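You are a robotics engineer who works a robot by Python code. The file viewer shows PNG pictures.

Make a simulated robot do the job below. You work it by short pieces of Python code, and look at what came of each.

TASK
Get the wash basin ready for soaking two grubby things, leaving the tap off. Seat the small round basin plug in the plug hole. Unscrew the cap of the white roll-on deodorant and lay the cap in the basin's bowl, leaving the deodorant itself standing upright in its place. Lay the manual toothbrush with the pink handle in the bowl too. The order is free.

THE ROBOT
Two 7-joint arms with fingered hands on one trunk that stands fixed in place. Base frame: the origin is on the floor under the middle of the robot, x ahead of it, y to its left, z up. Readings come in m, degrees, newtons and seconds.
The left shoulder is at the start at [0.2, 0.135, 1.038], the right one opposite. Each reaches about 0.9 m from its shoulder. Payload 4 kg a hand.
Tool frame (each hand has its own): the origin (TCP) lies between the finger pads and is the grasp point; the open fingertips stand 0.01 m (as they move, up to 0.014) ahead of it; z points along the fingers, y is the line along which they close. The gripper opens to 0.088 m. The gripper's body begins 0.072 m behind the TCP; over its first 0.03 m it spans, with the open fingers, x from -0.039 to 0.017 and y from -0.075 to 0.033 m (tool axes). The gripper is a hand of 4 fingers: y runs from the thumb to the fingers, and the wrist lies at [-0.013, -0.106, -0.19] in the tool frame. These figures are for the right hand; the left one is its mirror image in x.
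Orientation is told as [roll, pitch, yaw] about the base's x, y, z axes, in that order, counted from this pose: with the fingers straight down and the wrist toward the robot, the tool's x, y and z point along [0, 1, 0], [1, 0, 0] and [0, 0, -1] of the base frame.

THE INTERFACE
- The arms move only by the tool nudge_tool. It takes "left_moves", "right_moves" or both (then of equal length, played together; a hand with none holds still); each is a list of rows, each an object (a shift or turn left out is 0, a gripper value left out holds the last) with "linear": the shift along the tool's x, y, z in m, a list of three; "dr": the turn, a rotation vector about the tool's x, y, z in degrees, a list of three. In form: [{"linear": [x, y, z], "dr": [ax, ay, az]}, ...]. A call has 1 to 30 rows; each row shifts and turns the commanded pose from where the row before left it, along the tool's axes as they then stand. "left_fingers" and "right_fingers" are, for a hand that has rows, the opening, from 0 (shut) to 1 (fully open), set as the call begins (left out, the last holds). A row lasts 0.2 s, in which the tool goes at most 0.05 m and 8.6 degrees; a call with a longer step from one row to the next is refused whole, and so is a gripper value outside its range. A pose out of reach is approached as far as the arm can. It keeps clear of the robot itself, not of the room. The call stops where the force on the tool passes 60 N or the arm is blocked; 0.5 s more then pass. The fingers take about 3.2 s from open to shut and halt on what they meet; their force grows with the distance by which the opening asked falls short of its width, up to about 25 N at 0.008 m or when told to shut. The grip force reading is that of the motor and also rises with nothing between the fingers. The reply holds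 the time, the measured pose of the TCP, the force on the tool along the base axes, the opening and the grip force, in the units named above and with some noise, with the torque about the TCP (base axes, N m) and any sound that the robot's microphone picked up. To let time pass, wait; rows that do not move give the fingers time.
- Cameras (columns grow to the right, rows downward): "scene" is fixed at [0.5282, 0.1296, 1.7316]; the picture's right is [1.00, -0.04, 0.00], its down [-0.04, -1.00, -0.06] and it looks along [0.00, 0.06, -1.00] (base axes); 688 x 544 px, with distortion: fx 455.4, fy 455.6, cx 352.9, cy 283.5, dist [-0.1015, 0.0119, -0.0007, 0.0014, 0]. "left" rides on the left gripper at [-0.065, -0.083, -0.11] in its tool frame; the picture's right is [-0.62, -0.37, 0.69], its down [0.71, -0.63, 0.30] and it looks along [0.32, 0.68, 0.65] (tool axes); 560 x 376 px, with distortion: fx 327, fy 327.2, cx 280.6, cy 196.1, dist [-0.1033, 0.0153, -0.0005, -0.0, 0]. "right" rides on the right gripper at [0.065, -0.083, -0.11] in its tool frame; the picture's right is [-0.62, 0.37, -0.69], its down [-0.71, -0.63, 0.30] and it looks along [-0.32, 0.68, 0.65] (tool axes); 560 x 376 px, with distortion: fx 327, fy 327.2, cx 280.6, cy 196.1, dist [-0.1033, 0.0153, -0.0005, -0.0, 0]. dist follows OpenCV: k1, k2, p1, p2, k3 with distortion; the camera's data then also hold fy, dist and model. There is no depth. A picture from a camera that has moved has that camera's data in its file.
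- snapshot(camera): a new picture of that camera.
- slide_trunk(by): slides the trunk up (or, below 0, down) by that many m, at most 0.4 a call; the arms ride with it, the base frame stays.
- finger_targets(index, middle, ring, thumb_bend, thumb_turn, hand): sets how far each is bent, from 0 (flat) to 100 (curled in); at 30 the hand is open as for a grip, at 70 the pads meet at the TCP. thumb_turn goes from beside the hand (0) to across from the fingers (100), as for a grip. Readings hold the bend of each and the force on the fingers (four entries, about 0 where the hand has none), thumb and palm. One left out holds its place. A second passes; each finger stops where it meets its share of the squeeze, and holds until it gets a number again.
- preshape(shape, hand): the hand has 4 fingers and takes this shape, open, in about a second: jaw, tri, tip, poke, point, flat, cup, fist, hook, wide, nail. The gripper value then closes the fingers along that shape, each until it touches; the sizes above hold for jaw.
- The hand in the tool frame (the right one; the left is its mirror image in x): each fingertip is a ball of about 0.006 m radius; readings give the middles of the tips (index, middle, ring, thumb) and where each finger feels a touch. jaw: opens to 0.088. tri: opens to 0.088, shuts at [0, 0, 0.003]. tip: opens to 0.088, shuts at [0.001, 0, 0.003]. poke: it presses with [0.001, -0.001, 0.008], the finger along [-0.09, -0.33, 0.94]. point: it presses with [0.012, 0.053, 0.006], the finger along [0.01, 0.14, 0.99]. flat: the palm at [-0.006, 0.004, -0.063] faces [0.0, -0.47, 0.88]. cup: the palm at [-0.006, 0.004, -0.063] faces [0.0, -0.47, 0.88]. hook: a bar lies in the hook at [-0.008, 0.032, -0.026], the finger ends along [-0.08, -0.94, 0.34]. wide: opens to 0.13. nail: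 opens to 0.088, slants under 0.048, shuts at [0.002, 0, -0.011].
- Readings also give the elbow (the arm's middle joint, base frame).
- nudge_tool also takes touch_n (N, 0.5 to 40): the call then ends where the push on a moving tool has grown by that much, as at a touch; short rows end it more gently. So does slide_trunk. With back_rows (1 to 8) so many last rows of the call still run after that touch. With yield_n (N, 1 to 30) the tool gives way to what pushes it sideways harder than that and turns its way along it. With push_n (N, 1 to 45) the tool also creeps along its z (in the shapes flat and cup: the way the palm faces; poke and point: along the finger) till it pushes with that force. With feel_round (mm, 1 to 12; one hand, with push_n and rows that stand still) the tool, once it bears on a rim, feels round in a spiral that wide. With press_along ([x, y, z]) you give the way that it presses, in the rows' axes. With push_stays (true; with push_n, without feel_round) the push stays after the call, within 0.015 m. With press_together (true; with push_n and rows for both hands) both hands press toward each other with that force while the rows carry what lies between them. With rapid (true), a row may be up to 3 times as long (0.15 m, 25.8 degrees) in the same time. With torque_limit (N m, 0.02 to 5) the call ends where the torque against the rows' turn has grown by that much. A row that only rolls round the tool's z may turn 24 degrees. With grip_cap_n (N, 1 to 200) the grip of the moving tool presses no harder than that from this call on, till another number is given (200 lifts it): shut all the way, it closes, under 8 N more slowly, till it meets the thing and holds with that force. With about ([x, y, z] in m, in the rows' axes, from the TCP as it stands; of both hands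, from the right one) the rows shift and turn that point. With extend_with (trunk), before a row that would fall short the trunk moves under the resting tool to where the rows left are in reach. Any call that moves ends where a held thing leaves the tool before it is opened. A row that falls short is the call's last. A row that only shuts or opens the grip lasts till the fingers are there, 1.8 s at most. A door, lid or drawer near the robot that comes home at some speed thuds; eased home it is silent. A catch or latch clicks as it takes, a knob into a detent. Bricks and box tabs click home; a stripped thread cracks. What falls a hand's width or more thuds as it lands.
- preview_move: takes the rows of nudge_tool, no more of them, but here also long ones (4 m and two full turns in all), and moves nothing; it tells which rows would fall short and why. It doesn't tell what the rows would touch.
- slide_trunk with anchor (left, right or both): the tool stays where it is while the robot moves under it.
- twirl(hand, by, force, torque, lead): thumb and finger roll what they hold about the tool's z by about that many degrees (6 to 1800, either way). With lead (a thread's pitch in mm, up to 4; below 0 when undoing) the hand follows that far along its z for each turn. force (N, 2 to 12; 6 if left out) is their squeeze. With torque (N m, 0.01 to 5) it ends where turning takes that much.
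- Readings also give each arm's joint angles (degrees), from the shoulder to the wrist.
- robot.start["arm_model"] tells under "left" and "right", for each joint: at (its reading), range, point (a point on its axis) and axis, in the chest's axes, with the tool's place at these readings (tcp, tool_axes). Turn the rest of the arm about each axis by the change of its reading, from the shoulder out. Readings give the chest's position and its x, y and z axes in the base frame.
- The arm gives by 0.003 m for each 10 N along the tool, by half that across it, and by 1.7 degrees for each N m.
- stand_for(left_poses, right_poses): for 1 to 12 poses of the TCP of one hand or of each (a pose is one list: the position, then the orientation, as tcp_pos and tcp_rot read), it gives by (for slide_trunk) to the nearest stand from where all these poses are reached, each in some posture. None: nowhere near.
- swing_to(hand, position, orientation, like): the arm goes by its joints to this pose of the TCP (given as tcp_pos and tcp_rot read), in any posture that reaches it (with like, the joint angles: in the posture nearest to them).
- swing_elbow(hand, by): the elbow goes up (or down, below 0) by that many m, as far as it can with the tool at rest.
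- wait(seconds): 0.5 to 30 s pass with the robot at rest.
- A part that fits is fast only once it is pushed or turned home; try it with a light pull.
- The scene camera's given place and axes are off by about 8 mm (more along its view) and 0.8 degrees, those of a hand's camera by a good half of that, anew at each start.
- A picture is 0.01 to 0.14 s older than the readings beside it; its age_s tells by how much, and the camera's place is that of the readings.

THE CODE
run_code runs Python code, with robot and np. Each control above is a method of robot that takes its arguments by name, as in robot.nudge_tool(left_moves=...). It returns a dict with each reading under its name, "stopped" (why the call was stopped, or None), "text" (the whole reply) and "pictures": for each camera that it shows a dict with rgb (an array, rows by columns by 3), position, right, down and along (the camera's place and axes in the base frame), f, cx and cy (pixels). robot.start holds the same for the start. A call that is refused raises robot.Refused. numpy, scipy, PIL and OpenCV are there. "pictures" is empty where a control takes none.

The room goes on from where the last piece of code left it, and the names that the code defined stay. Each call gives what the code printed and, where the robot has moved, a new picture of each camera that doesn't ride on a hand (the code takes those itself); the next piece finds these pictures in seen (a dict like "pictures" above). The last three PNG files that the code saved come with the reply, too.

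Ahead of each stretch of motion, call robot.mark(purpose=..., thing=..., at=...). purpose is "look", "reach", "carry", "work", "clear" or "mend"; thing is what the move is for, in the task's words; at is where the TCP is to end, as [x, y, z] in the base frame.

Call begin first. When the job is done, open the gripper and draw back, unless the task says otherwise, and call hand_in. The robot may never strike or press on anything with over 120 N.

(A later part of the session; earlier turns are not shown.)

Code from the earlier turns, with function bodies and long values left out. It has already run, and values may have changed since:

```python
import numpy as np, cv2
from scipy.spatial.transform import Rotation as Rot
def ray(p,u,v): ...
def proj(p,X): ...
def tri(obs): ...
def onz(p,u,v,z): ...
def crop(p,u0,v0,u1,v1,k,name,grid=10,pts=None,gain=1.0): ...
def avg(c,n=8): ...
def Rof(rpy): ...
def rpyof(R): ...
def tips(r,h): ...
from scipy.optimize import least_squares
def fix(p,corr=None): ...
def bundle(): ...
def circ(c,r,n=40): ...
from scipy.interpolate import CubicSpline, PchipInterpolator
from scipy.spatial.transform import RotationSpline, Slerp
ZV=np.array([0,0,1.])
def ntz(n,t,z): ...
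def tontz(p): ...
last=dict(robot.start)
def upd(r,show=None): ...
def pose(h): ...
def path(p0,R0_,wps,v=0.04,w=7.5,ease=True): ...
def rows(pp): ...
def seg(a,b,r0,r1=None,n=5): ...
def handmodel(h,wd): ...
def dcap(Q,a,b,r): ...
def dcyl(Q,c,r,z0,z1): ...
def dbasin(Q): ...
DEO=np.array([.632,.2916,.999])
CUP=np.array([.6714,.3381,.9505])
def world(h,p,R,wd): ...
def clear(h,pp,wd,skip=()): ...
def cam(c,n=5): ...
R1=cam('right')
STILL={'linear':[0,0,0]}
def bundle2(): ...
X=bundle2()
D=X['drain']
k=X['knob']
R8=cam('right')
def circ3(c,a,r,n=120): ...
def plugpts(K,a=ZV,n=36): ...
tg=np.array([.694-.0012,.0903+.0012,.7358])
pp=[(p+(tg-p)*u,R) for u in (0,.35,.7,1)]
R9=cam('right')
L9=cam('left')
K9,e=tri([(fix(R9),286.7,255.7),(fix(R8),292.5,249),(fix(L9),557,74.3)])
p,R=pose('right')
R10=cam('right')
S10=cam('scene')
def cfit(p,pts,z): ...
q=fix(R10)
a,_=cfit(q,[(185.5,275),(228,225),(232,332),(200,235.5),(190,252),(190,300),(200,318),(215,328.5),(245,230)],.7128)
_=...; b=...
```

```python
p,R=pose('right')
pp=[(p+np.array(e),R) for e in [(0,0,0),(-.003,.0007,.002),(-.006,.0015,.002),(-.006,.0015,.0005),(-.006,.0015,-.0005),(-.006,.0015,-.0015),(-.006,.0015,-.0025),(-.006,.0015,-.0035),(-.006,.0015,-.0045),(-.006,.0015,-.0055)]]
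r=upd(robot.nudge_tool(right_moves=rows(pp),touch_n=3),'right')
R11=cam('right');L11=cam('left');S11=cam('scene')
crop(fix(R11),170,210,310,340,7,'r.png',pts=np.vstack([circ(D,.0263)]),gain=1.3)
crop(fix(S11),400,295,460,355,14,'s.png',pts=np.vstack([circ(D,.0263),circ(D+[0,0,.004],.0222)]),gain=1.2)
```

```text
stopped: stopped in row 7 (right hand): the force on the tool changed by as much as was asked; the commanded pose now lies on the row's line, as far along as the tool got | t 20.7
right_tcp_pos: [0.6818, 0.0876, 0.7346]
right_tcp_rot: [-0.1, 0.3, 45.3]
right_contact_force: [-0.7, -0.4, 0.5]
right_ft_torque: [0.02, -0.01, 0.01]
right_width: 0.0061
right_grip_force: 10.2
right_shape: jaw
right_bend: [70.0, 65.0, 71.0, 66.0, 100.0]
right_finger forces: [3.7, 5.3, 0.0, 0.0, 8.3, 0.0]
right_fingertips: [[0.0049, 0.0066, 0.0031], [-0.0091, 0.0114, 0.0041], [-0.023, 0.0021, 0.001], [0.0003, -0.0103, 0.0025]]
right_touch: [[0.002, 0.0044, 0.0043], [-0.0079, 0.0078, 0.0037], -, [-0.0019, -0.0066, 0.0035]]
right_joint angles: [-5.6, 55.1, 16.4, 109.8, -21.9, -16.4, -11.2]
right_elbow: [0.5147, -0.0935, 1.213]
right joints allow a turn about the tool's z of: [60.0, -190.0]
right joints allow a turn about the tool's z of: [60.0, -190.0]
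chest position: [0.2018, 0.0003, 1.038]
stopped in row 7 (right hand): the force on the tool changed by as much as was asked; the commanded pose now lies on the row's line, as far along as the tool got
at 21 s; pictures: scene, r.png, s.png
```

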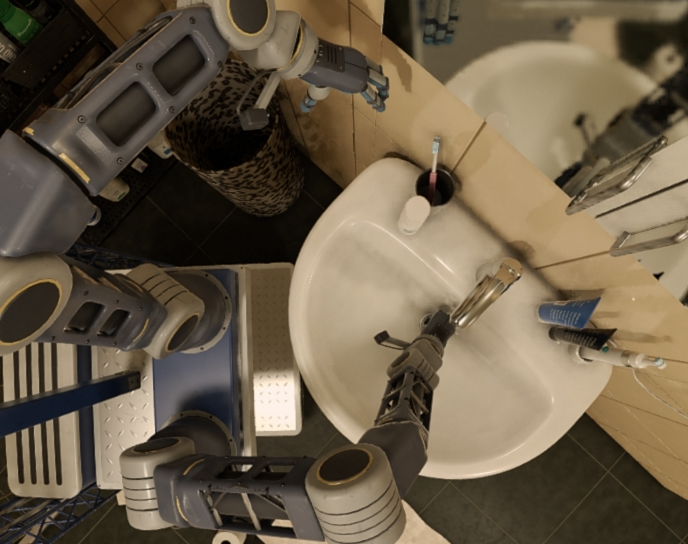

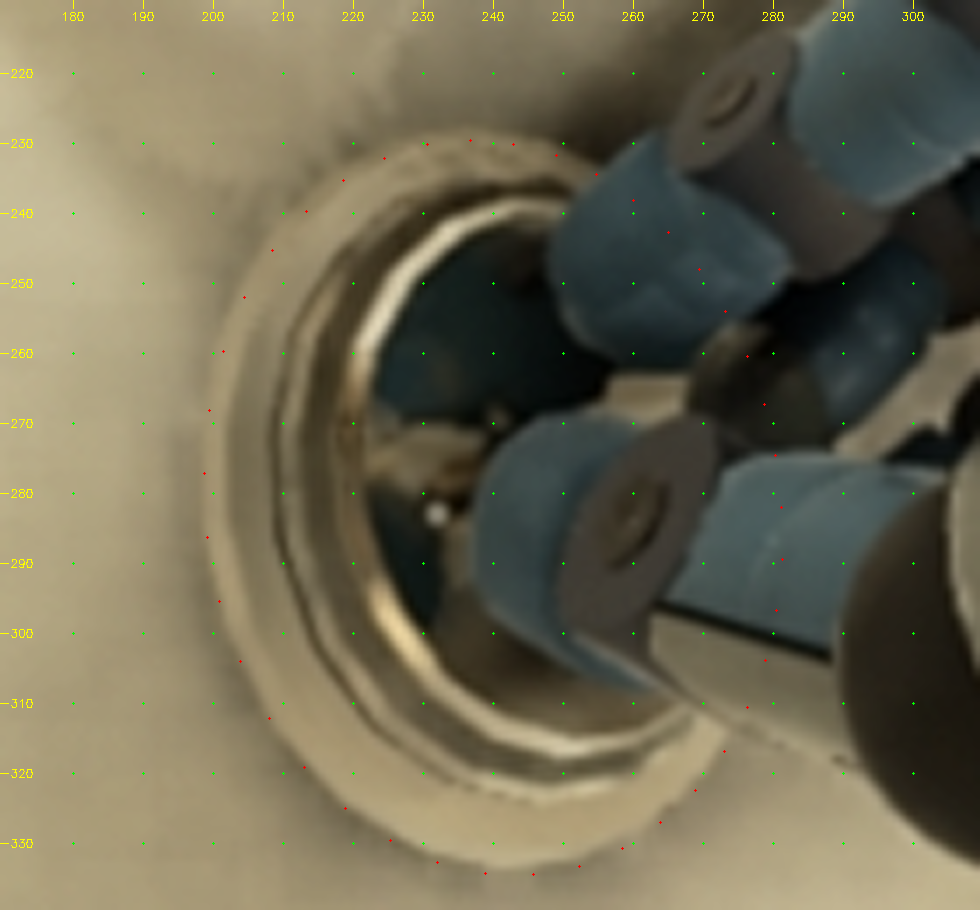

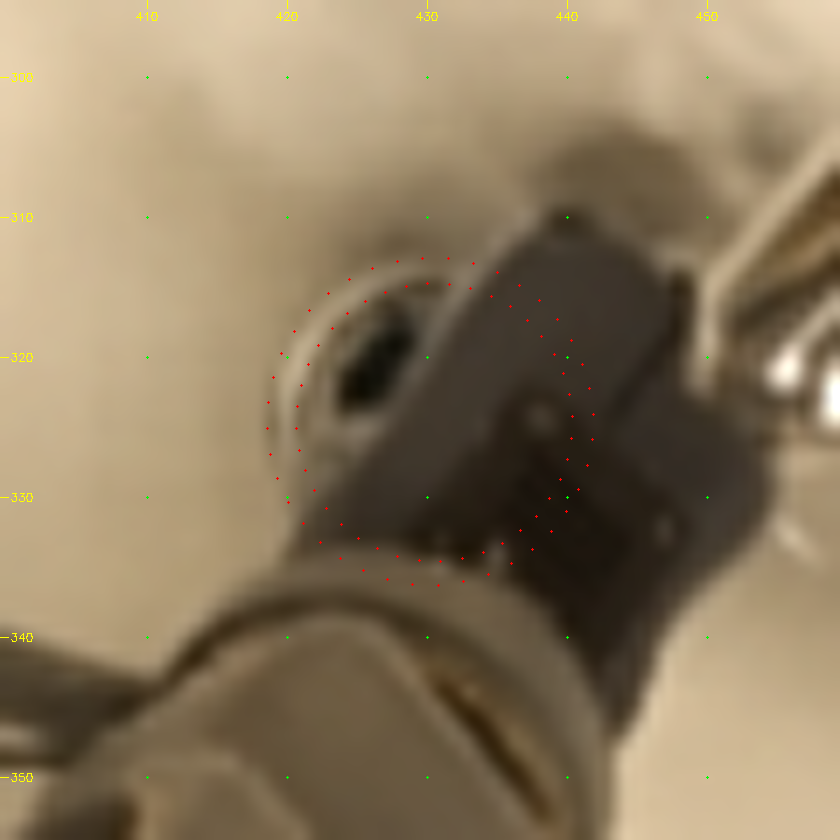

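```python
robot.mark(purpose='clear',thing='basin plug',at=[.682,.0876,.735])
r=upd(robot.nudge_tool(right_moves=[STILL],right_fingers=.25),'right')
R12=cam('right')
crop(fix(R12),170,210,310,340,7,'r.png',pts=np.vstack([circ(D,.0263)]),gain=1.3)
DEO[:]=X['deo'];CUP[:]=X['cup']
def sideR(az,pitch,roll):
    a,b=np.radians([az,pitch]);z=np.array([np.cos(a)*np.cos(b),np.sin(a)*np.cos(b),-np.sin(b)]);y=np.array([np.sin(a),-np.cos(a),0]);x=np.cross(y,z)
    return np.c_[x,y,z]@Rot.from_euler('z',-roll,degrees=True).as_matrix()
Rh=sideR(60,15,9.5);print(Rh.round(2),rpyof(Rh))
ah=np.array([np.cos(np.radians(60)),np.sin(np.radians(60)),0])
gh=np.array([DEO[0],DEO[1],.918])+.002*ah
print((np.array([[.005,.0265,.003],[-.009,.0265,.003],[-.023,.0265,0],[0,-.0265,.002]])@Rh.T+gh-DEO)@np.c_[ah,np.cross(ah,ZV),ZV])
p,R=pose('right')
sl=Slerp([0,1],Rot.from_matrix([R,Rh]))
wr=[(p+ntz(-.006,0,.028),R),(ntz(.495,-.385,.815),sl(.22).as_matrix()),(ntz(.52,-.30,.905),sl(.7).as_matrix()),(gh-.045*Rh[:,2],Rh)]
ppr=path(p,R,wr,v=.03,w=7.7)
print(len(ppr),clear('right',ppr[:3],.03),clear('right',ppr[3:],.07),clear('right',[(gh,Rh)],.07),sep='\n')
def capP(yaw,z,c=None):
    c=DEO if c is None else c
    R=Rof([0,0,yaw]);return np.array([c[0],c[1],z])-R@np.array([.0045,0,0]),R
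Y0=-45
ppl=path(*pose('left'),[(capP(Y0,1.075)[0]+[-.025,.02,0],Rof([0,0,Y0*.75])),capP(Y0,1.025)],v=.012)
print(len(ppl),clear('left',ppl,.088))
for y in (-60,-45,0,45,90,120,135): print(y,clear('left',[capP(y,.983)],.065))
print(robot.preview_move(right_moves=rows(ppr+[(gh,Rh)]))['text'])
print(robot.preview_move(left_moves=rows([ppl[0],ppl[-1]]+[capP(y,.983) for y in range(-45,150,15)]))['text'])
```

```text
stopped: None | t 21.9
right_tcp_pos: [0.6821, 0.0871, 0.7343]
right_tcp_rot: [-0.1, 0.3, 45.4]
right_contact_force: [-0.1, -0.3, 1.5]
right_mean force: [0.24, 0.02, 0.42]
right_ft_torque: [0.02, 0.02, 0.04]
right_width: 0.0215
right_grip_force: 0.1
right_shape: jaw
right_bend: [60.0, 59.0, 60.0, 60.0, 100.0]
right_finger forces: [0.0, 0.0, 0.0, 0.1, 0.1, 0.0]
right_fingertips: [[0.0049, 0.0167, 0.0037], [-0.0095, 0.0173, 0.0036], [-0.0227, 0.0172, -0.0003], [-0.0002, -0.0184, 0.0017]]
right_joint angles: [-5.4, 55.2, 16.5, 109.7, -22.0, -16.3, -11.2]
right_elbow: [0.5138, -0.0962, 1.2118]
right joints allow a turn about the tool's z of: [60.0, -190.0]
right joints allow a turn about the tool's z of: [60.0, -190.0]
chest position: [0.2018, 0.0003, 1.038]
[[-0.02  0.88  0.48]
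 [ 0.3  -0.46  0.84]
 [ 0.95  0.16 -0.26]] [ 74.80101029  -9.17344992 -27.51998643]
[[ 0.00730614  0.02531133 -0.07317679]
 [ 0.00373236  0.027622   -0.08651429]
 [-0.00273919  0.02993266 -0.09907534]
 [ 0.00279984 -0.02613657 -0.08613082]]
15
{'wall': (0.187, 'fing', 0), 'deo': (0.165, 'palm', 1), 'cup': (0.19, 'palm', 1), 'tap': (0.032, 'palm', 2), 'handles': (0.322, 'wrist', 1), 'brush': (0.267, 'palm', 2), 'basin': (0.009, 'fing', 0)}
{'wall': (0.138, 'fing', 11), 'deo': (0.025, 'fing', 11), 'cup': (0.058, 'fing', 11), 'tap': (0.031, 'palm', 0), 'handles': (0.27, 'fing', 11), 'brush': (0.109, 'fing', 11), 'basin': (0.043, 'fing', 0)}
{'wall': (0.096, 'fing', 0), 'deo': (0.011, 'thumb', 0), 'cup': (0.018, 'fing', 0), 'tap': (0.106, 'fing', 0), 'handles': (0.27, 'fing', 0), 'brush': (0.073, 'fing', 0), 'basin': (0.038, 'wrist', 0)}
19 {'wall': (0.046, 'fing', 0), 'deo': (0.03, 'fing', 18), 'cup': (0.075, 'fing', 18), 'tap': (0.105, 'fing', 18), 'handles': (0.145, 'palm', 18), 'brush': (0.085, 'thumb', 18), 'basin': (0.165, 'fing', 18)}
-60 {'wall': (0.019, 'wrist', 0), 'deo': (0.009, 'thumb', 0), 'cup': (0.036, 'thumb', 0), 'tap': (0.106, 'fing', 0), 'handles': (0.17, 'palm', 0), 'brush': (0.062, 'thumb', 0), 'basin': (0.123, 'fing', 0)}
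-45 {'wall': (0.046, 'wrist', 0), 'deo': (0.009, 'thumb', 0), 'cup': (0.035, 'fing', 0), 'tap': (0.11, 'fing', 0), 'handles': (0.171, 'palm', 0), 'brush': (0.071, 'thumb', 0), 'basin': (0.123, 'fing', 0)}
0 {'wall': (0.067, 'fing', 0), 'deo': (0.009, 'thumb', 0), 'cup': (0.023, 'fing', 0), 'tap': (0.117, 'fing', 0), 'handles': (0.175, 'palm', 0), 'brush': (0.045, 'fing', 0), 'basin': (0.123, 'fing', 0)}
45 {'wall': (0.072, 'fing', 0), 'deo': (0.009, 'thumb', 0), 'cup': (0.022, 'fing', 0), 'tap': (0.124, 'cam', 0), 'handles': (0.172, 'cam', 0), 'brush': (0.032, 'fing', 0), 'basin': (0.123, 'fing', 0)}
90 {'wall': (0.079, 'fing', 0), 'deo': (0.009, 'thumb', 0), 'cup': (0.022, 'fing', 0), 'tap': (0.091, 'cam', 0), 'handles': (0.099, 'cam', 0), 'brush': (0.035, 'fing', 0), 'basin': (0.123, 'fing', 0)}
120 {'wall': (0.051, 'cam', 0), 'deo': (0.009, 'thumb', 0), 'cup': (0.027, 'fing', 0), 'tap': (0.09, 'cam', 0), 'handles': (0.063, 'wrist', 0), 'brush': (0.048, 'fing', 0), 'basin': (0.123, 'fing', 0)}
135 {'wall': (0.025, 'cam', 0), 'deo': (0.009, 'thumb', 0), 'cup': (0.033, 'fing', 0), 'tap': (0.103, 'cam', 0), 'handles': (0.036, 'wrist', 0), 'brush': (0.058, 'fing', 0), 'basin': (0.123, 'fing', 0)}
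every row is in reach
right fingertips at the last pose, as now bent (base frame): [[0.647, 0.288, 0.926], [0.648, 0.285, 0.912], [0.646, 0.277, 0.9], [0.616, 0.302, 0.916]]
every row is in reach
left fingertips at the last pose, as now bent (base frame): [[0.601, 0.331, 0.982], [0.59, 0.322, 0.981], [0.58, 0.312, 0.984], [0.667, 0.258, 0.983]]
at 22 s; pictures: scene, r.png
```

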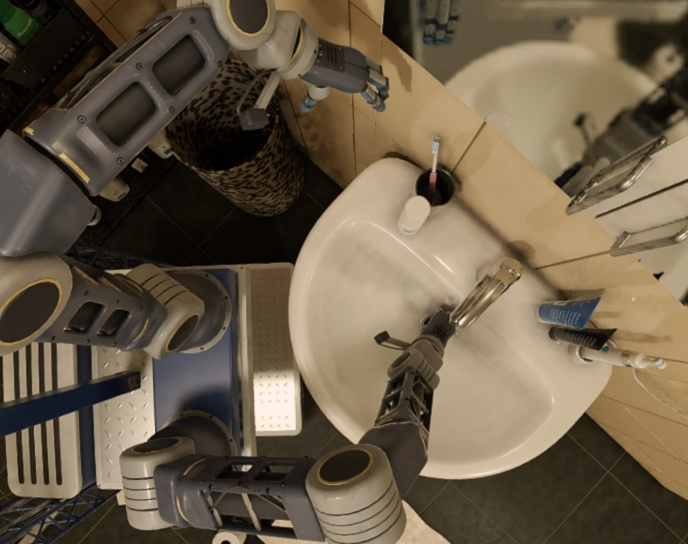

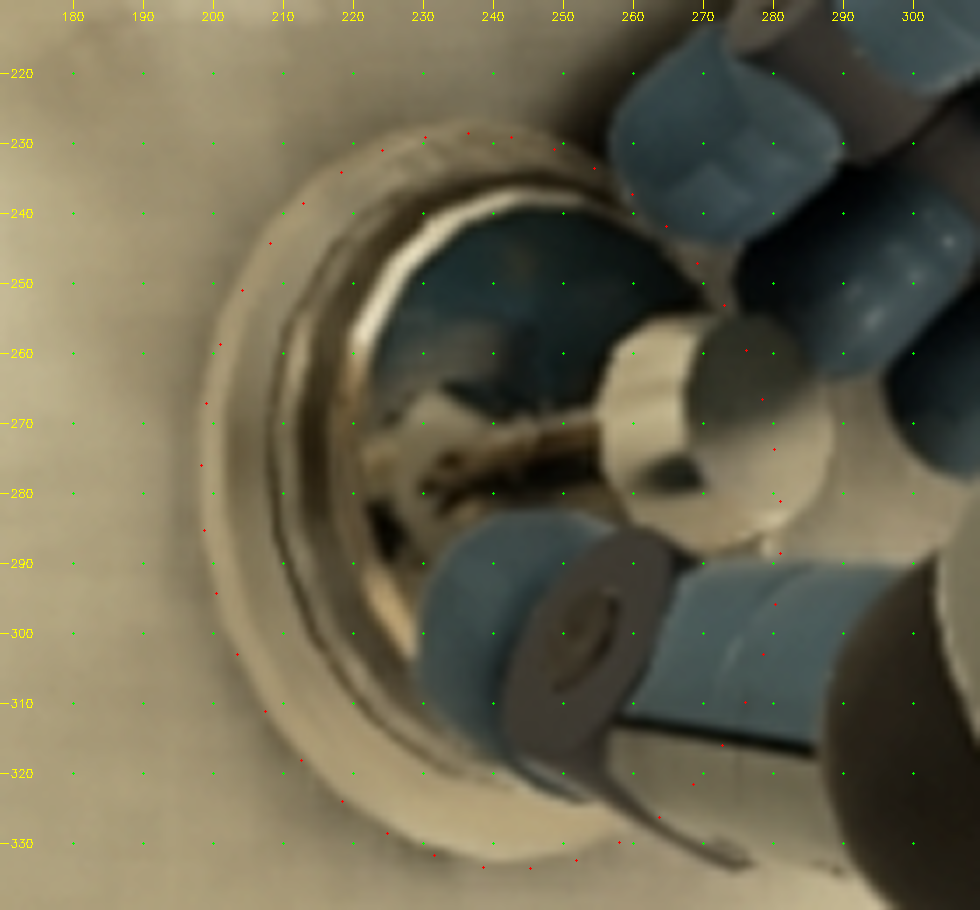

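```python
def pathn(p0,R0_,wps,n,v=.04,w=7.5):
    ps=[np.array(p0)]+[np.array(a,float) for a,b in wps];Rs=Rot.from_matrix([R0_]+[b for a,b in wps])
    s=[0]
    for i in range(1,len(ps)):
        s.append(s[-1]+max(np.linalg.norm(ps[i]-ps[i-1])/v,np.degrees((Rs[i]*Rs[i-1].inv()).magnitude())/w,1e-3))
    s=np.array(s);wt=np.ones(n);wt[0]=.5;wt[-1]=.35;wt[-2]=.7
    u=np.clip(np.r_[0,np.cumsum(wt)]/wt.sum()*s[-1],0,s[-1])
    return list(zip(CubicSpline(s,ps,bc_type='natural')(u),Slerp(s,Rs)(u).as_matrix()))
ppr=pathn(p,R,wr,15,v=.03,w=7.7)
ppl=pathn(*pose('left'),[(capP(Y0,1.075)[0]+[-.025,.02,0],Rof([0,0,Y0*.75])),capP(Y0,1.025)],15,v=.012)
print([tontz(q[0]).tolist() for q in ppr[:4]])
robot.mark(purpose='reach',thing='white roll-on deodorant',at=gh.tolist())
r=upd(robot.nudge_tool(right_moves=rows(ppr),left_moves=rows(ppl),right_fingers=.72,left_fingers=.7),['right','left'])
R13=cam('right');L13=cam('left');S13=cam('scene')
dp=np.vstack([circ(DEO,.0195)]+[circ([DEO[0],DEO[1],z],.0205) for z in (.955,.853)])
TL13,TR13=tips(last,'left'),tips(last,'right')
crop(fix(R13),0,0,560,376,2,'r.png',grid=40,pts=np.vstack([dp,TL13,TR13]),gain=1.3)
crop(fix(L13),0,0,560,376,2,'l.png',grid=40,pts=np.vstack([dp,TL13,TR13]),gain=1.3)
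crop(fix(S13),400,295,460,355,14,'s.png',pts=np.vstack([circ(D,.0263)]),gain=1.2)
```

```text
[[0.5439, -0.4207, 0.7343], [0.5413, -0.4214, 0.7494], [0.5315, -0.4174, 0.7755], [0.5152, -0.4051, 0.7951]]
stopped: None | t 25.9
right_tcp_pos: [0.6101, 0.2538, 0.931]
right_tcp_rot: [74.9, -9.0, -27.7]
right_contact_force: [0.5, 0.1, -0.7]
right_ft_torque: [-0.02, -0.02, 0.01]
right_width: 0.0628
right_grip_force: 0.2
right_shape: jaw
right_bend: [42.0, 41.0, 41.0, 42.0, 99.0]
right_finger forces: [0.0, 0.0, 0.0, 0.0, 0.1, 0.0]
right_fingertips: [[0.0054, 0.037, 0.0039], [-0.0088, 0.0375, 0.0032], [-0.0228, 0.0376, -0.0003], [-0.0005, -0.0376, 0.0026]]
right_joint angles: [-5.1, 66.1, 54.6, 128.4, 12.5, -95.3, 26.8]
right_elbow: [0.5345, -0.0761, 1.1641]
right joints allow a turn about the tool's z of: [230.0, -240.0]
left_tcp_pos: [0.6257, 0.2862, 1.027]
left_tcp_rot: [0.0, -0.1, -45.0]
left_contact_force: [0.0, 0.1, -0.4]
left_ft_torque: [-0.01, -0.03, 0.01]
left_width: 0.0643
left_grip_force: 0.1
left_shape: jaw
left_bend: [42.0, 42.0, 42.0, 40.0, 99.0]
left_finger forces: [0.0, 0.0, 0.0, 0.0, 0.1, 0.1]
left_fingertips: [[-0.0046, 0.0374, 0.0043], [0.0086, 0.0363, 0.0025], [0.0237, 0.0369, 0.0007], [-0.0001, -0.037, 0.0027]]
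left_joint angles: [41.8, 18.1, 10.5, 107.2, 41.9, 53.9, -102.2]
left_elbow: [0.3142, 0.2262, 1.3687]
left joints allow a turn about the tool's z of: [140.0, -50.0]
left joints allow a turn about the tool's z of: [140.0, -50.0]
right joints allow a turn about the tool's z of: [230.0, -240.0]
chest position: [0.2018, 0.0004, 1.038]
at 26 s; pictures: scene, r.png, l.png, s.png
```

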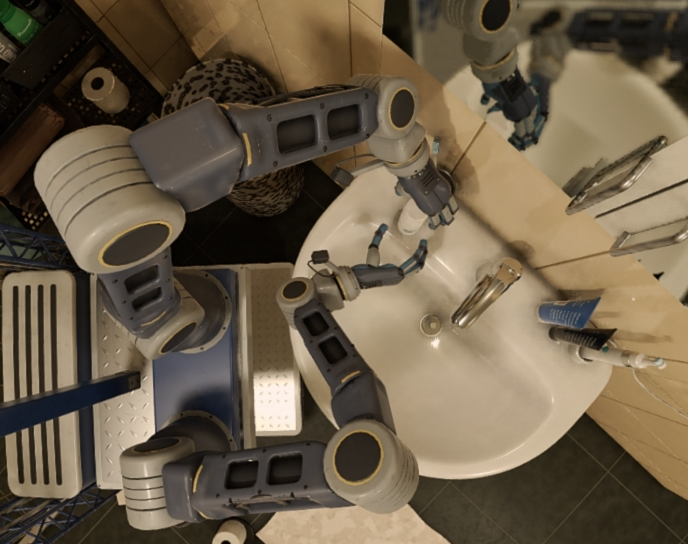

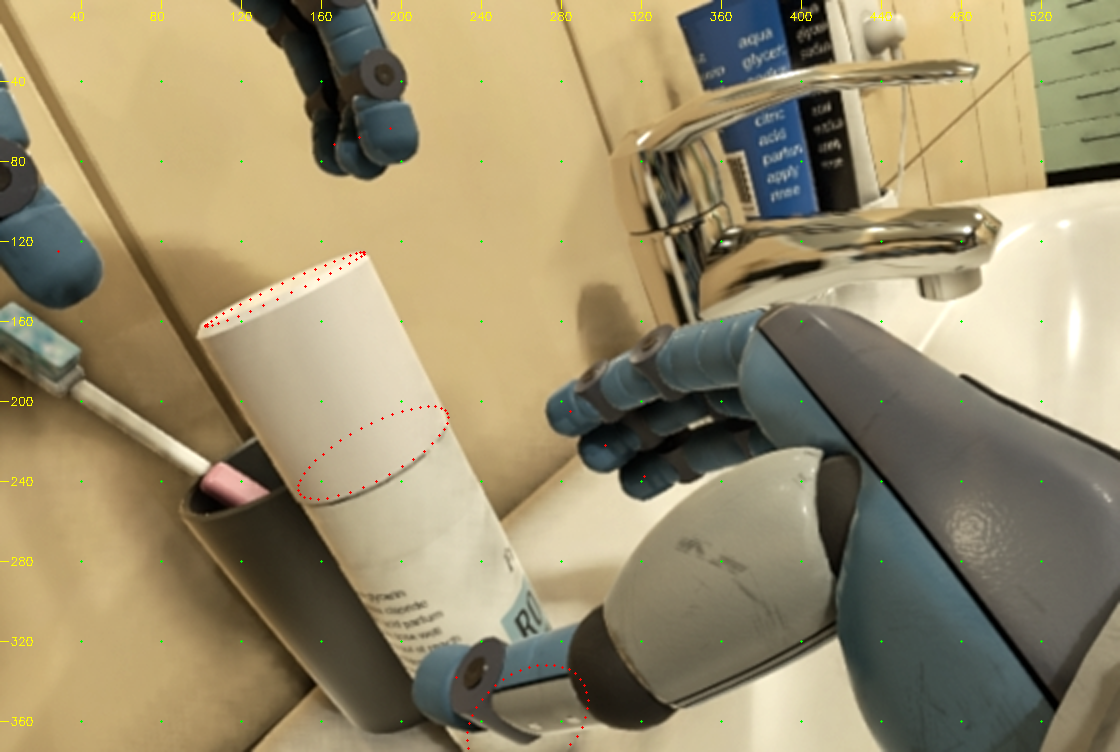

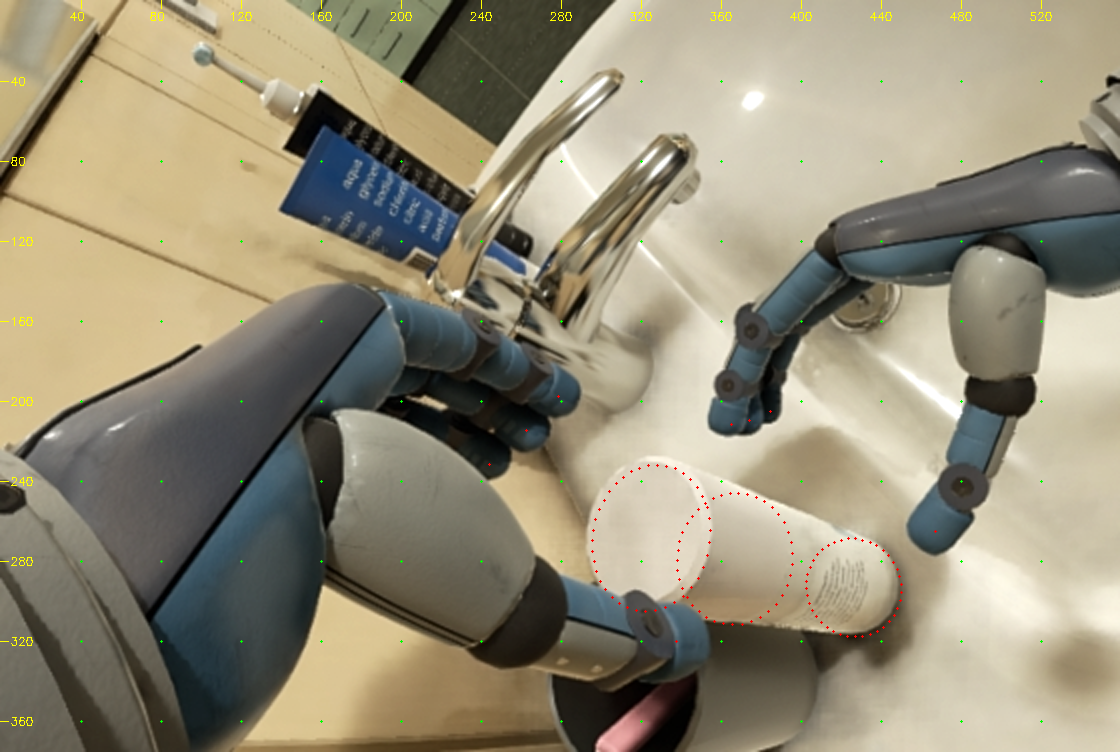

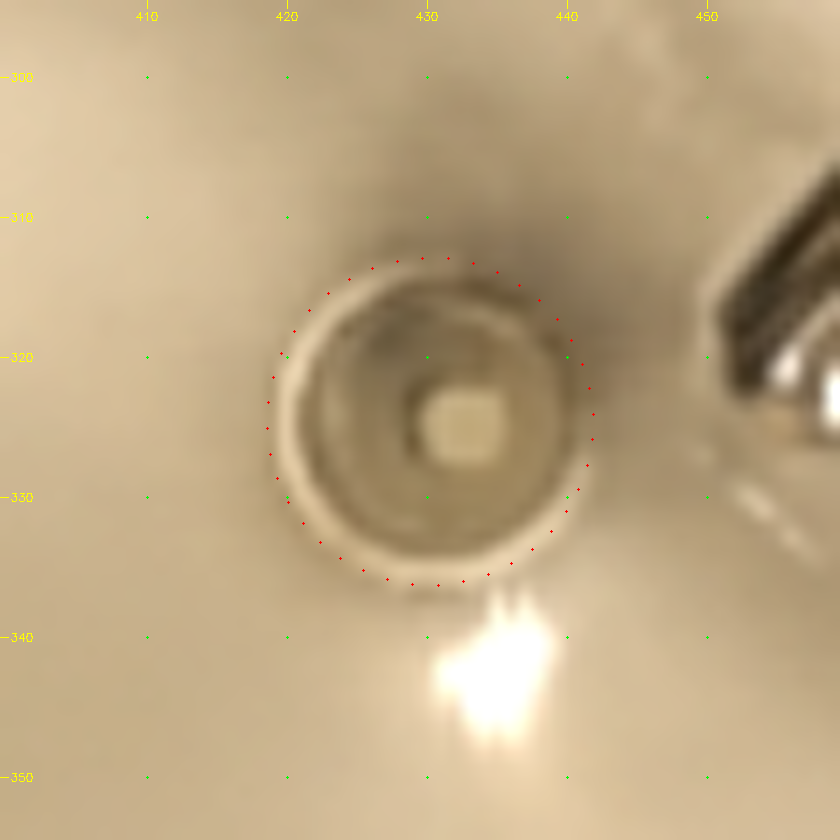

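```python
DEO[:]=[.6302,.2893,.9994]
gh=np.array([DEO[0],DEO[1],.918])+.002*ah
ppr=pathn(*pose('right'),[(gh,Rh)],5)
ppl=pathn(*pose('left'),[capP(Y0,.981)],5)
r=upd(robot.nudge_tool(right_moves=rows(ppr),left_moves=rows(ppl),right_fingers=.64,left_fingers=.62))
print(last['right_tcp_pos'],gh,last['left_tcp_pos'],capP(Y0,.981)[0],last['left_finger forces'],last['right_finger forces'])
assert r['stopped'] is None
r=upd(robot.nudge_tool(right_moves=[STILL],left_moves=[STILL],right_fingers=0,left_fingers=0,grip_cap_n=200),['right','left'])
def both(tag=None):
    global Rn,Ln
    Rn=cam('right',3);Ln=cam('left',3)
    dp=np.vstack([circ(DEO,.0195)]+[circ([DEO[0],DEO[1],z],.0205) for z in (.954,.853)])
    crop(fix(Rn),40,40,420,376,3,'r.png',grid=40,pts=dp,gain=1.3)
    crop(fix(Ln),160,100,540,376,3,'l.png',grid=40,pts=dp,gain=1.3)
    return Rn,Ln
R14,L14=both()
```

```text
stopped: None | t 27.2
left joints allow a turn about the tool's z of: [150.0, -60.0]
right joints allow a turn about the tool's z of: [220.0, -230.0]
chest position: [0.2017, 0.0003, 1.0371]
[0.6294, 0.2915, 0.9176] [0.6312     0.29103205 0.918     ] [0.6263, 0.2859, 0.98] [0.62701802 0.28611802 0.981     ] [0.0, 0.0, 0.0, 0.0, 0.1, 0.0] [0.0, 0.0, 0.0, 0.1, 0.0, 0.0]
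stopped: None | t 29.4
right_tcp_pos: [0.6303, 0.292, 0.9187]
right_tcp_rot: [74.9, -9.3, -27.3]
right_contact_force: [0.2, 2.4, 0.6]
right_mean force: [-0.1, 0.43, 0.4]
right_ft_torque: [0.0, 0.02, 0.08]
right_width: 0.0303
right_grip_force: 24.8
right_shape: jaw
right_bend: [55.0, 56.0, 58.0, 55.0, 100.0]
right_finger forces: [13.7, 6.7, 3.8, 0.1, 24.0, 0.1]
right_fingertips: [[0.0062, 0.0225, 0.0028], [-0.0089, 0.0221, 0.0034], [-0.0232, 0.0197, -0.0001], [0.0008, -0.0257, 0.0021]]
right_touch: [[0.006, 0.0202, 0.0033], [-0.008, 0.0177, 0.0023], [-0.0221, 0.0158, 0.0008], [0.0007, -0.0219, 0.0014]]
right_joint angles: [-9.2, 68.8, 53.4, 119.3, 12.4, -90.9, 25.2]
right_elbow: [0.5356, -0.0491, 1.1472]
right joints allow a turn about the tool's z of: [220.0, -230.0]
left_tcp_pos: [0.6264, 0.2858, 0.9802]
left_tcp_rot: [0.0, 0.0, -45.0]
left_contact_force: [0.8, -1.2, 0.4]
left_mean force: [-0.05, -0.64, 0.06]
left_ft_torque: [-0.07, -0.01, -0.09]
left_width: 0.0279
left_grip_force: 24.8
left_shape: jaw
left_bend: [58.0, 56.0, 63.0, 55.0, 100.0]
left_finger forces: [12.2, 8.9, 2.0, 0.0, 23.8, 0.0]
left_fingertips: [[-0.0058, 0.0187, 0.003], [0.0087, 0.0204, 0.0043], [0.0239, 0.0148, -0.0007], [0.0003, -0.0273, 0.0026]]
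left_touch: [[-0.0037, 0.0174, 0.0028], [0.009, 0.0177, 0.004], [0.0196, 0.0108, -0.0005], [-0.0001, -0.0225, 0.0027]]
left_joint angles: [42.5, 22.1, 11.5, 110.7, 44.8, 48.2, -108.2]
left_elbow: [0.3331, 0.2428, 1.3576]
left joints allow a turn about the tool's z of: [150.0, -60.0]
left joints allow a turn about the tool's z of: [150.0, -60.0]
right joints allow a turn about the tool's z of: [220.0, -230.0]
chest position: [0.2017, 0.0003, 1.0371]
at 29 s; pictures: scene, r.png, l.png
```

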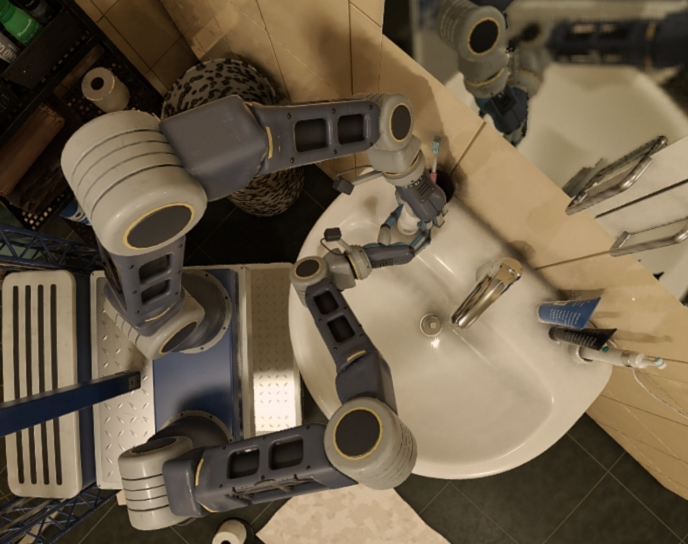

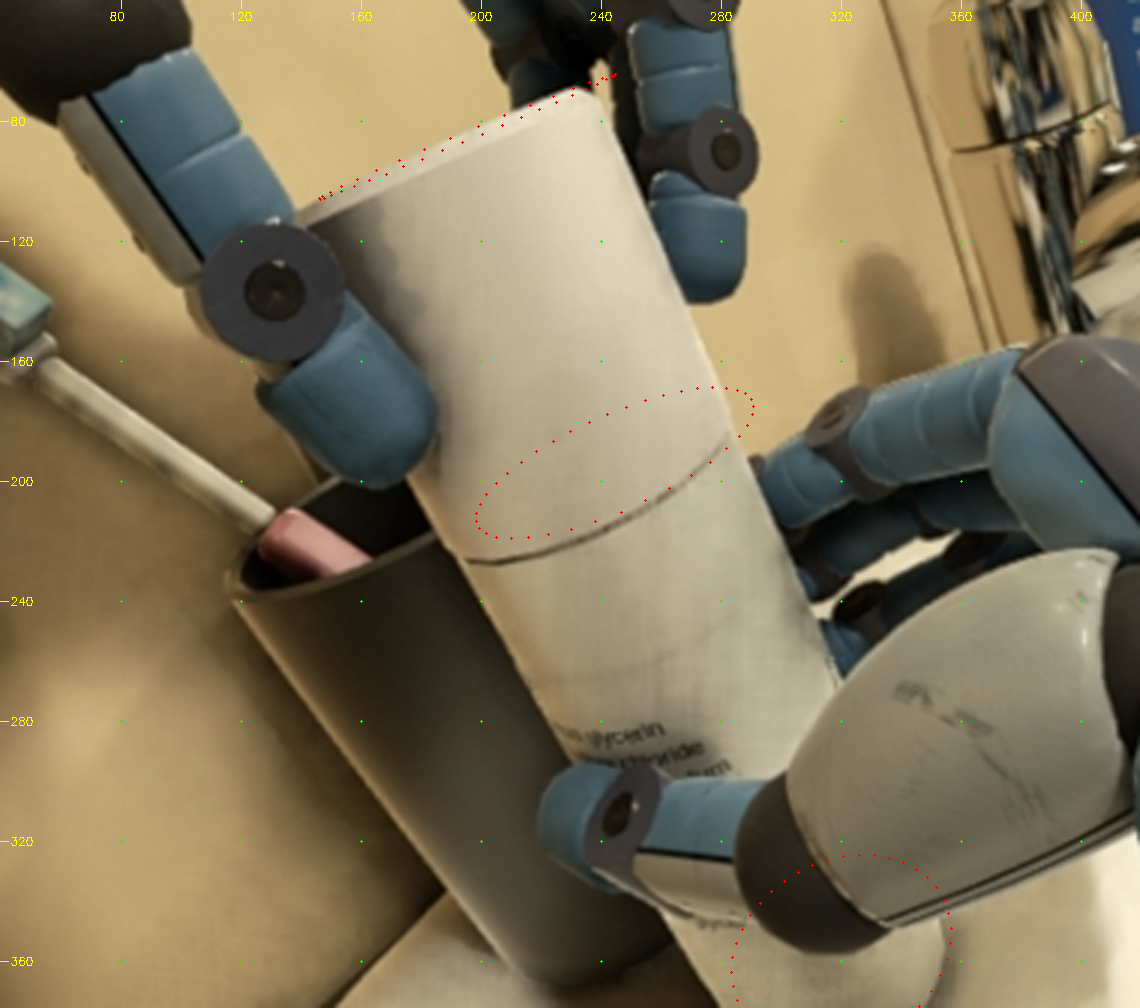

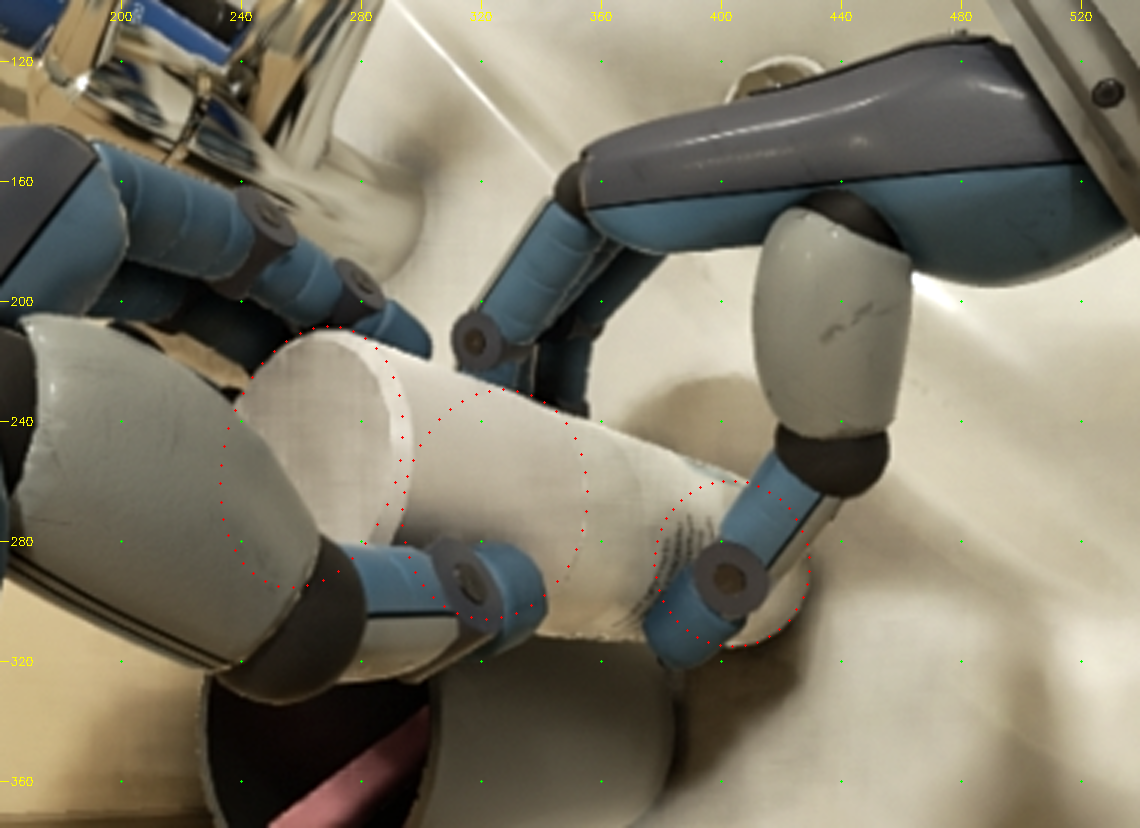

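```python
AB=[.0035,-.003,0]
def turnpath(ang,n,up=0,ab=None):
    ab=np.array(AB if ab is None else ab)
    p,R=pose('left');c=p+R@ab;pp=[]
    for u in np.linspace(0,1,n+1):
        R2=R@Rot.from_euler('z',-ang*u,degrees=True).as_matrix();pp.append((c-R2@ab-R[:,2]*up*u,R2))
    return pp
print(robot.preview_move(left_moves=rows(turnpath(150,18)))['text'])
robot.mark(purpose='work',thing='cap of the deodorant',at=turnpath(140,2,.001)[-1][0].tolist())
r=upd(robot.nudge_tool(left_moves=[{'dr':[0,0,-4]},{'dr':[0,0,-7]},{'dr':[0,0,-8],'linear':[0,0,-.0001]},{'dr':[0,0,-8],'linear':[0,0,-.0001]},{'dr':[0,0,-8],'linear':[0,0,-.0001]}],about=AB),['left','right'])
R15,L15=both()
```

```text
every row is in reach
left fingertips at the last pose, as now bent (base frame): [[0.631, 0.315, 0.977], [0.616, 0.313, 0.976], [0.603, 0.303, 0.98], [0.637, 0.269, 0.978]]
stopped: None | t 30.9
left_tcp_pos: [0.6279, 0.2862, 0.9805]
left_tcp_rot: [-0.4, 0.3, -10.5]
left_contact_force: [-3.4, -2.6, 1.7]
left_ft_torque: [-0.13, 0.09, -0.13]
left_width: 0.0266
left_grip_force: 24.8
left_shape: jaw
left_bend: [58.0, 58.0, 65.0, 55.0, 96.0]
left_finger forces: [13.8, 5.8, 2.3, 0.0, 21.3, 0.0]
left_fingertips: [[-0.0058, 0.0187, 0.003], [0.0092, 0.0188, 0.0031], [0.0231, 0.0127, -0.0008], [-0.0072, -0.0269, 0.0025]]
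left_touch: [[-0.0038, 0.0167, 0.0042], [0.0075, 0.0146, 0.0027], [0.0193, 0.0111, -0.0015], [-0.0059, -0.0237, 0.0032]]
left_joint angles: [37.5, 14.7, 9.3, 121.9, 56.8, 24.4, -88.3]
left_elbow: [0.3059, 0.2088, 1.3798]
left joints allow a turn about the tool's z of: [190.0, -20.0]
right_tcp_pos: [0.6306, 0.2898, 0.9164]
right_tcp_rot: [74.8, -9.2, -27.3]
right_contact_force: [3.6, 2.7, 0.5]
right_ft_torque: [-0.02, 0.01, 0.15]
right_width: 0.022
right_grip_force: 24.5
right_shape: jaw
right_bend: [64.0, 69.0, 65.0, 60.0, 100.0]
right_finger forces: [18.8, 2.7, 2.6, 0.0, 20.5, 0.0]
right_fingertips: [[0.0033, 0.0146, 0.0015], [-0.0086, 0.0104, 0.0015], [-0.0233, 0.013, -0.0017], [-0.0005, -0.0098, -0.0008]]
right_touch: [[0.0057, 0.0228, -0.0178], [-0.008, 0.0127, -0.0055], [-0.023, 0.014, -0.0087], [-0.0014, -0.0176, -0.0184]]
right_joint angles: [-9.1, 68.8, 53.4, 119.2, 12.3, -90.6, 25.3]
right_elbow: [0.532, -0.0502, 1.1489]
left joints allow a turn about the tool's z of: [190.0, -20.0]
chest position: [0.2016, 0.0002, 1.0371]
at 31 s; pictures: scene, r.png, l.png
```

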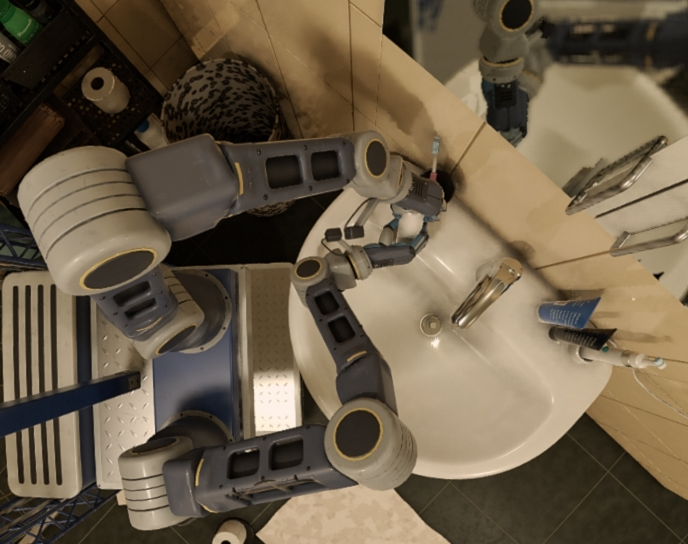

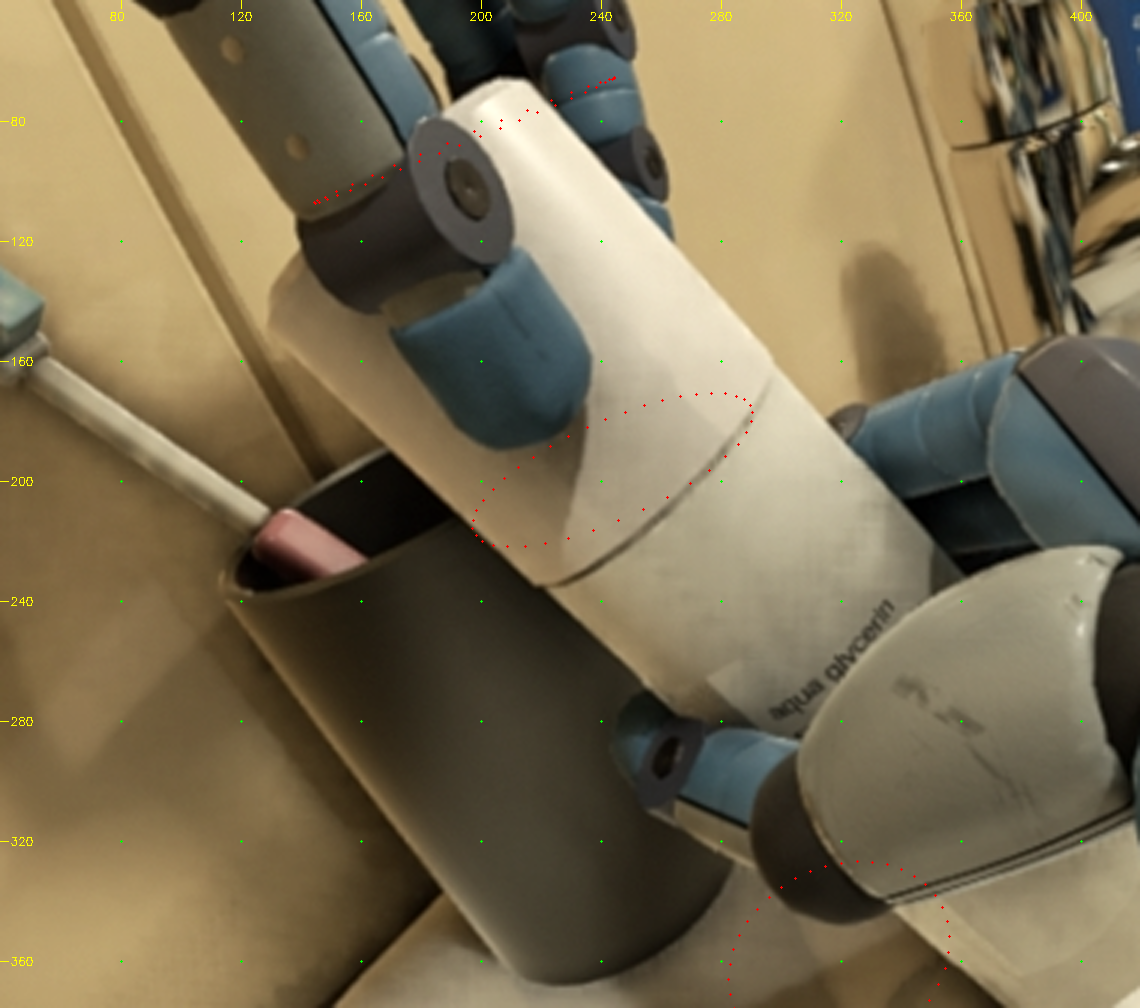

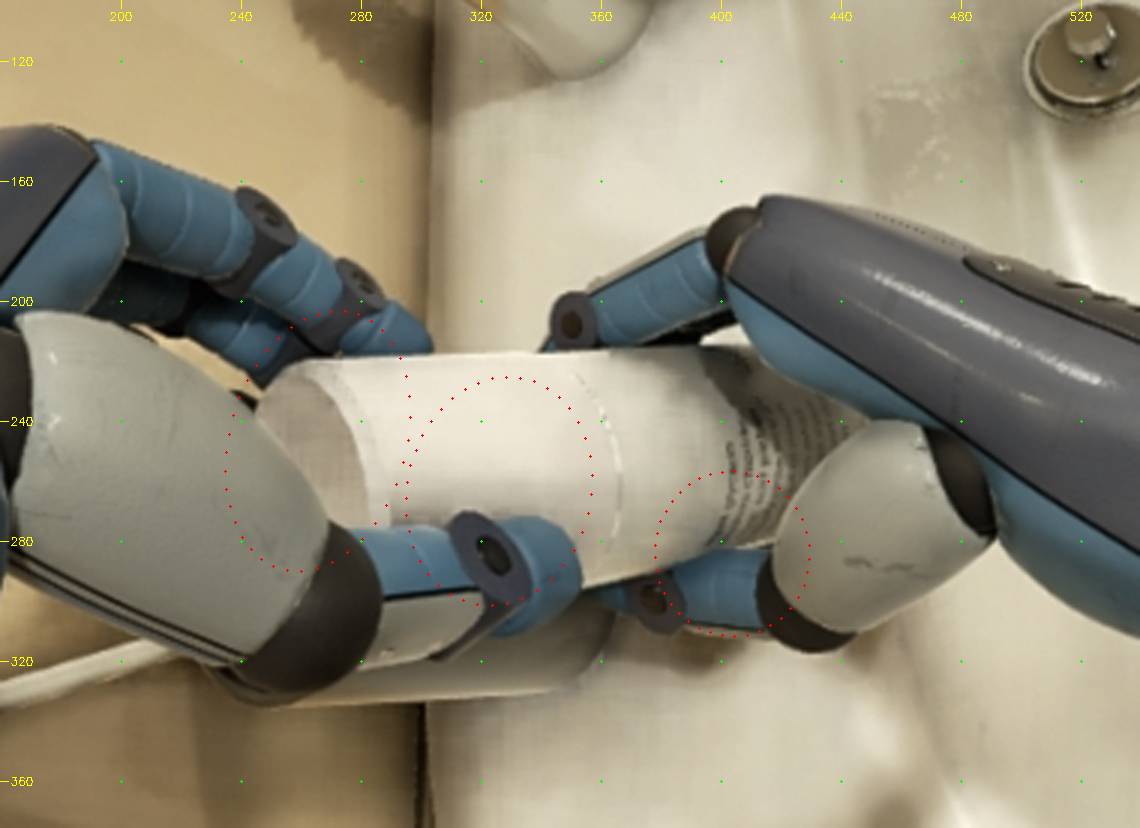

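```python
def raydist(p,u,v,c,a):
    o,d=ray(p,u,v);n=np.cross(d,a);return abs((c-o)@n)/np.linalg.norm(n)
def fitcyl(sil,seam,c0,a0):
    def f(x):
        c=x[:3];a=np.r_[x[3:5],1];a/=np.linalg.norm(a)
        res=[raydist(p,u,v,c,a)-.0207 for p,pts in sil for u,v in pts]
        for p,pts in seam:
            for u,v in pts: res.append((hit(p,u,v,c,a)-c)@a)
        return res
    s=least_squares(f,np.r_[c0,a0[0]/a0[2],a0[1]/a0[2]],x_scale=.01);a=np.r_[s.x[3:5],1];a/=np.linalg.norm(a)
    print('seam c',s.x[:3].round(4),'axis',a.round(3),'tilt',np.degrees(np.arccos(a[2])).round(1),'res',np.abs(s.fun).max().round(4));return s.x[:3],a
def hit(p,u,v,c,a,r=.0207):
    o,d=ray(p,u,v);w=o-c;wp=w-a*(w@a);dp=d-a*(d@a);A=dp@dp;B=wp@dp;C=wp@wp-r*r
    return o+d*(-B-np.sqrt(max(B*B-A*C,0)))/A
rp=lambda l:[(40+x/3-.5,40+y/3-.5) for x,y in l]
lp=lambda l:[(160+x/3-.5,100+y/3-.5) for x,y in l]
c14,a14=fitcyl([(fix(R14),rp([(420,495),(530,680),(620,140),(760,490),(830,660)])),(fix(L14),lp([(440,362),(600,420),(740,480),(560,636),(640,641)]))],[(fix(R14),rp([(520,561),(600,535),(680,491)]))],[.63,.29,.954],ZV)
c15,a15=fitcyl([(fix(R15),rp([(290,355),(450,505),(640,675),(570,130),(760,350),(940,540)])),(fix(L15),lp([(360,357),(520,352),(690,345),(590,586),(690,554)]))],[(fix(R15),rp([(600,570),(680,512),(740,440)])),(fix(L15),lp([(620,470),(610,425)]))],[.62,.28,.954],[.2,.3,1])
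for q,c,a,px in [(fix(R14),c14,a14,(663,727)),(fix(R15),c15,a15,(892,603))]:
    h=hit(q,*rp([px])[0],c,a)-c;h0=h-a*(h@a)
    Rt=Rot.align_vectors([ZV],[a])[0];h1=Rt.apply(h0);print('label az',np.degrees(np.arctan2(h1[1],h1[0])).round(1),(h@a).round(4))
for h in ('right','left'):
    p,R=pose(h);ct=R.T@(c15-p);at=R.T@a15
    i=0 if h=='right' else 2
    print(h,'axis',at.round(3),'pt',(ct-at*(ct[i]-(0 if i==0 else .003))/at[i]).round(4))
b=c15-a15*.101;print('bottom',b,tontz(b),circ3(b,a15,.0205)[:,2].min())
crop(fix(R15),0,0,560,376,2,'r.png',grid=40,pts=np.vstack([circ3(c15+a15*s,a15,.0207,30) for s in (.045,0,-.101)]),gain=1.3)
S15=cam('scene');crop(fix(S15),300,120,480,300,6,'s.png',grid=20,pts=np.vstack([circ3(c15+a15*s,a15,.0207,30) for s in (-.101,)]),gain=1.2)
```

```text
seam c [0.6246 0.2915 0.9552] axis [-0.042  0.015  0.999] tilt 2.6 res 0.0014
seam c [0.6262 0.2826 0.9527] axis [-0.005  0.358  0.934] tilt 21.0 res 0.0017
label az 178.5 -0.0276
label az -137.2 -0.0282
right axis [ 0.998 -0.017  0.056] pt [ 0.      0.0058 -0.0193]
left axis [ 0.345 -0.075 -0.936] pt [ 0.0055 -0.0028  0.003 ]
bottom [0.62673891 0.24645488 0.8584141 ] [ 0.6174 -0.2689  0.8584] 0.8510734558557311
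at 31 s; pictures: r.png, s.png
```

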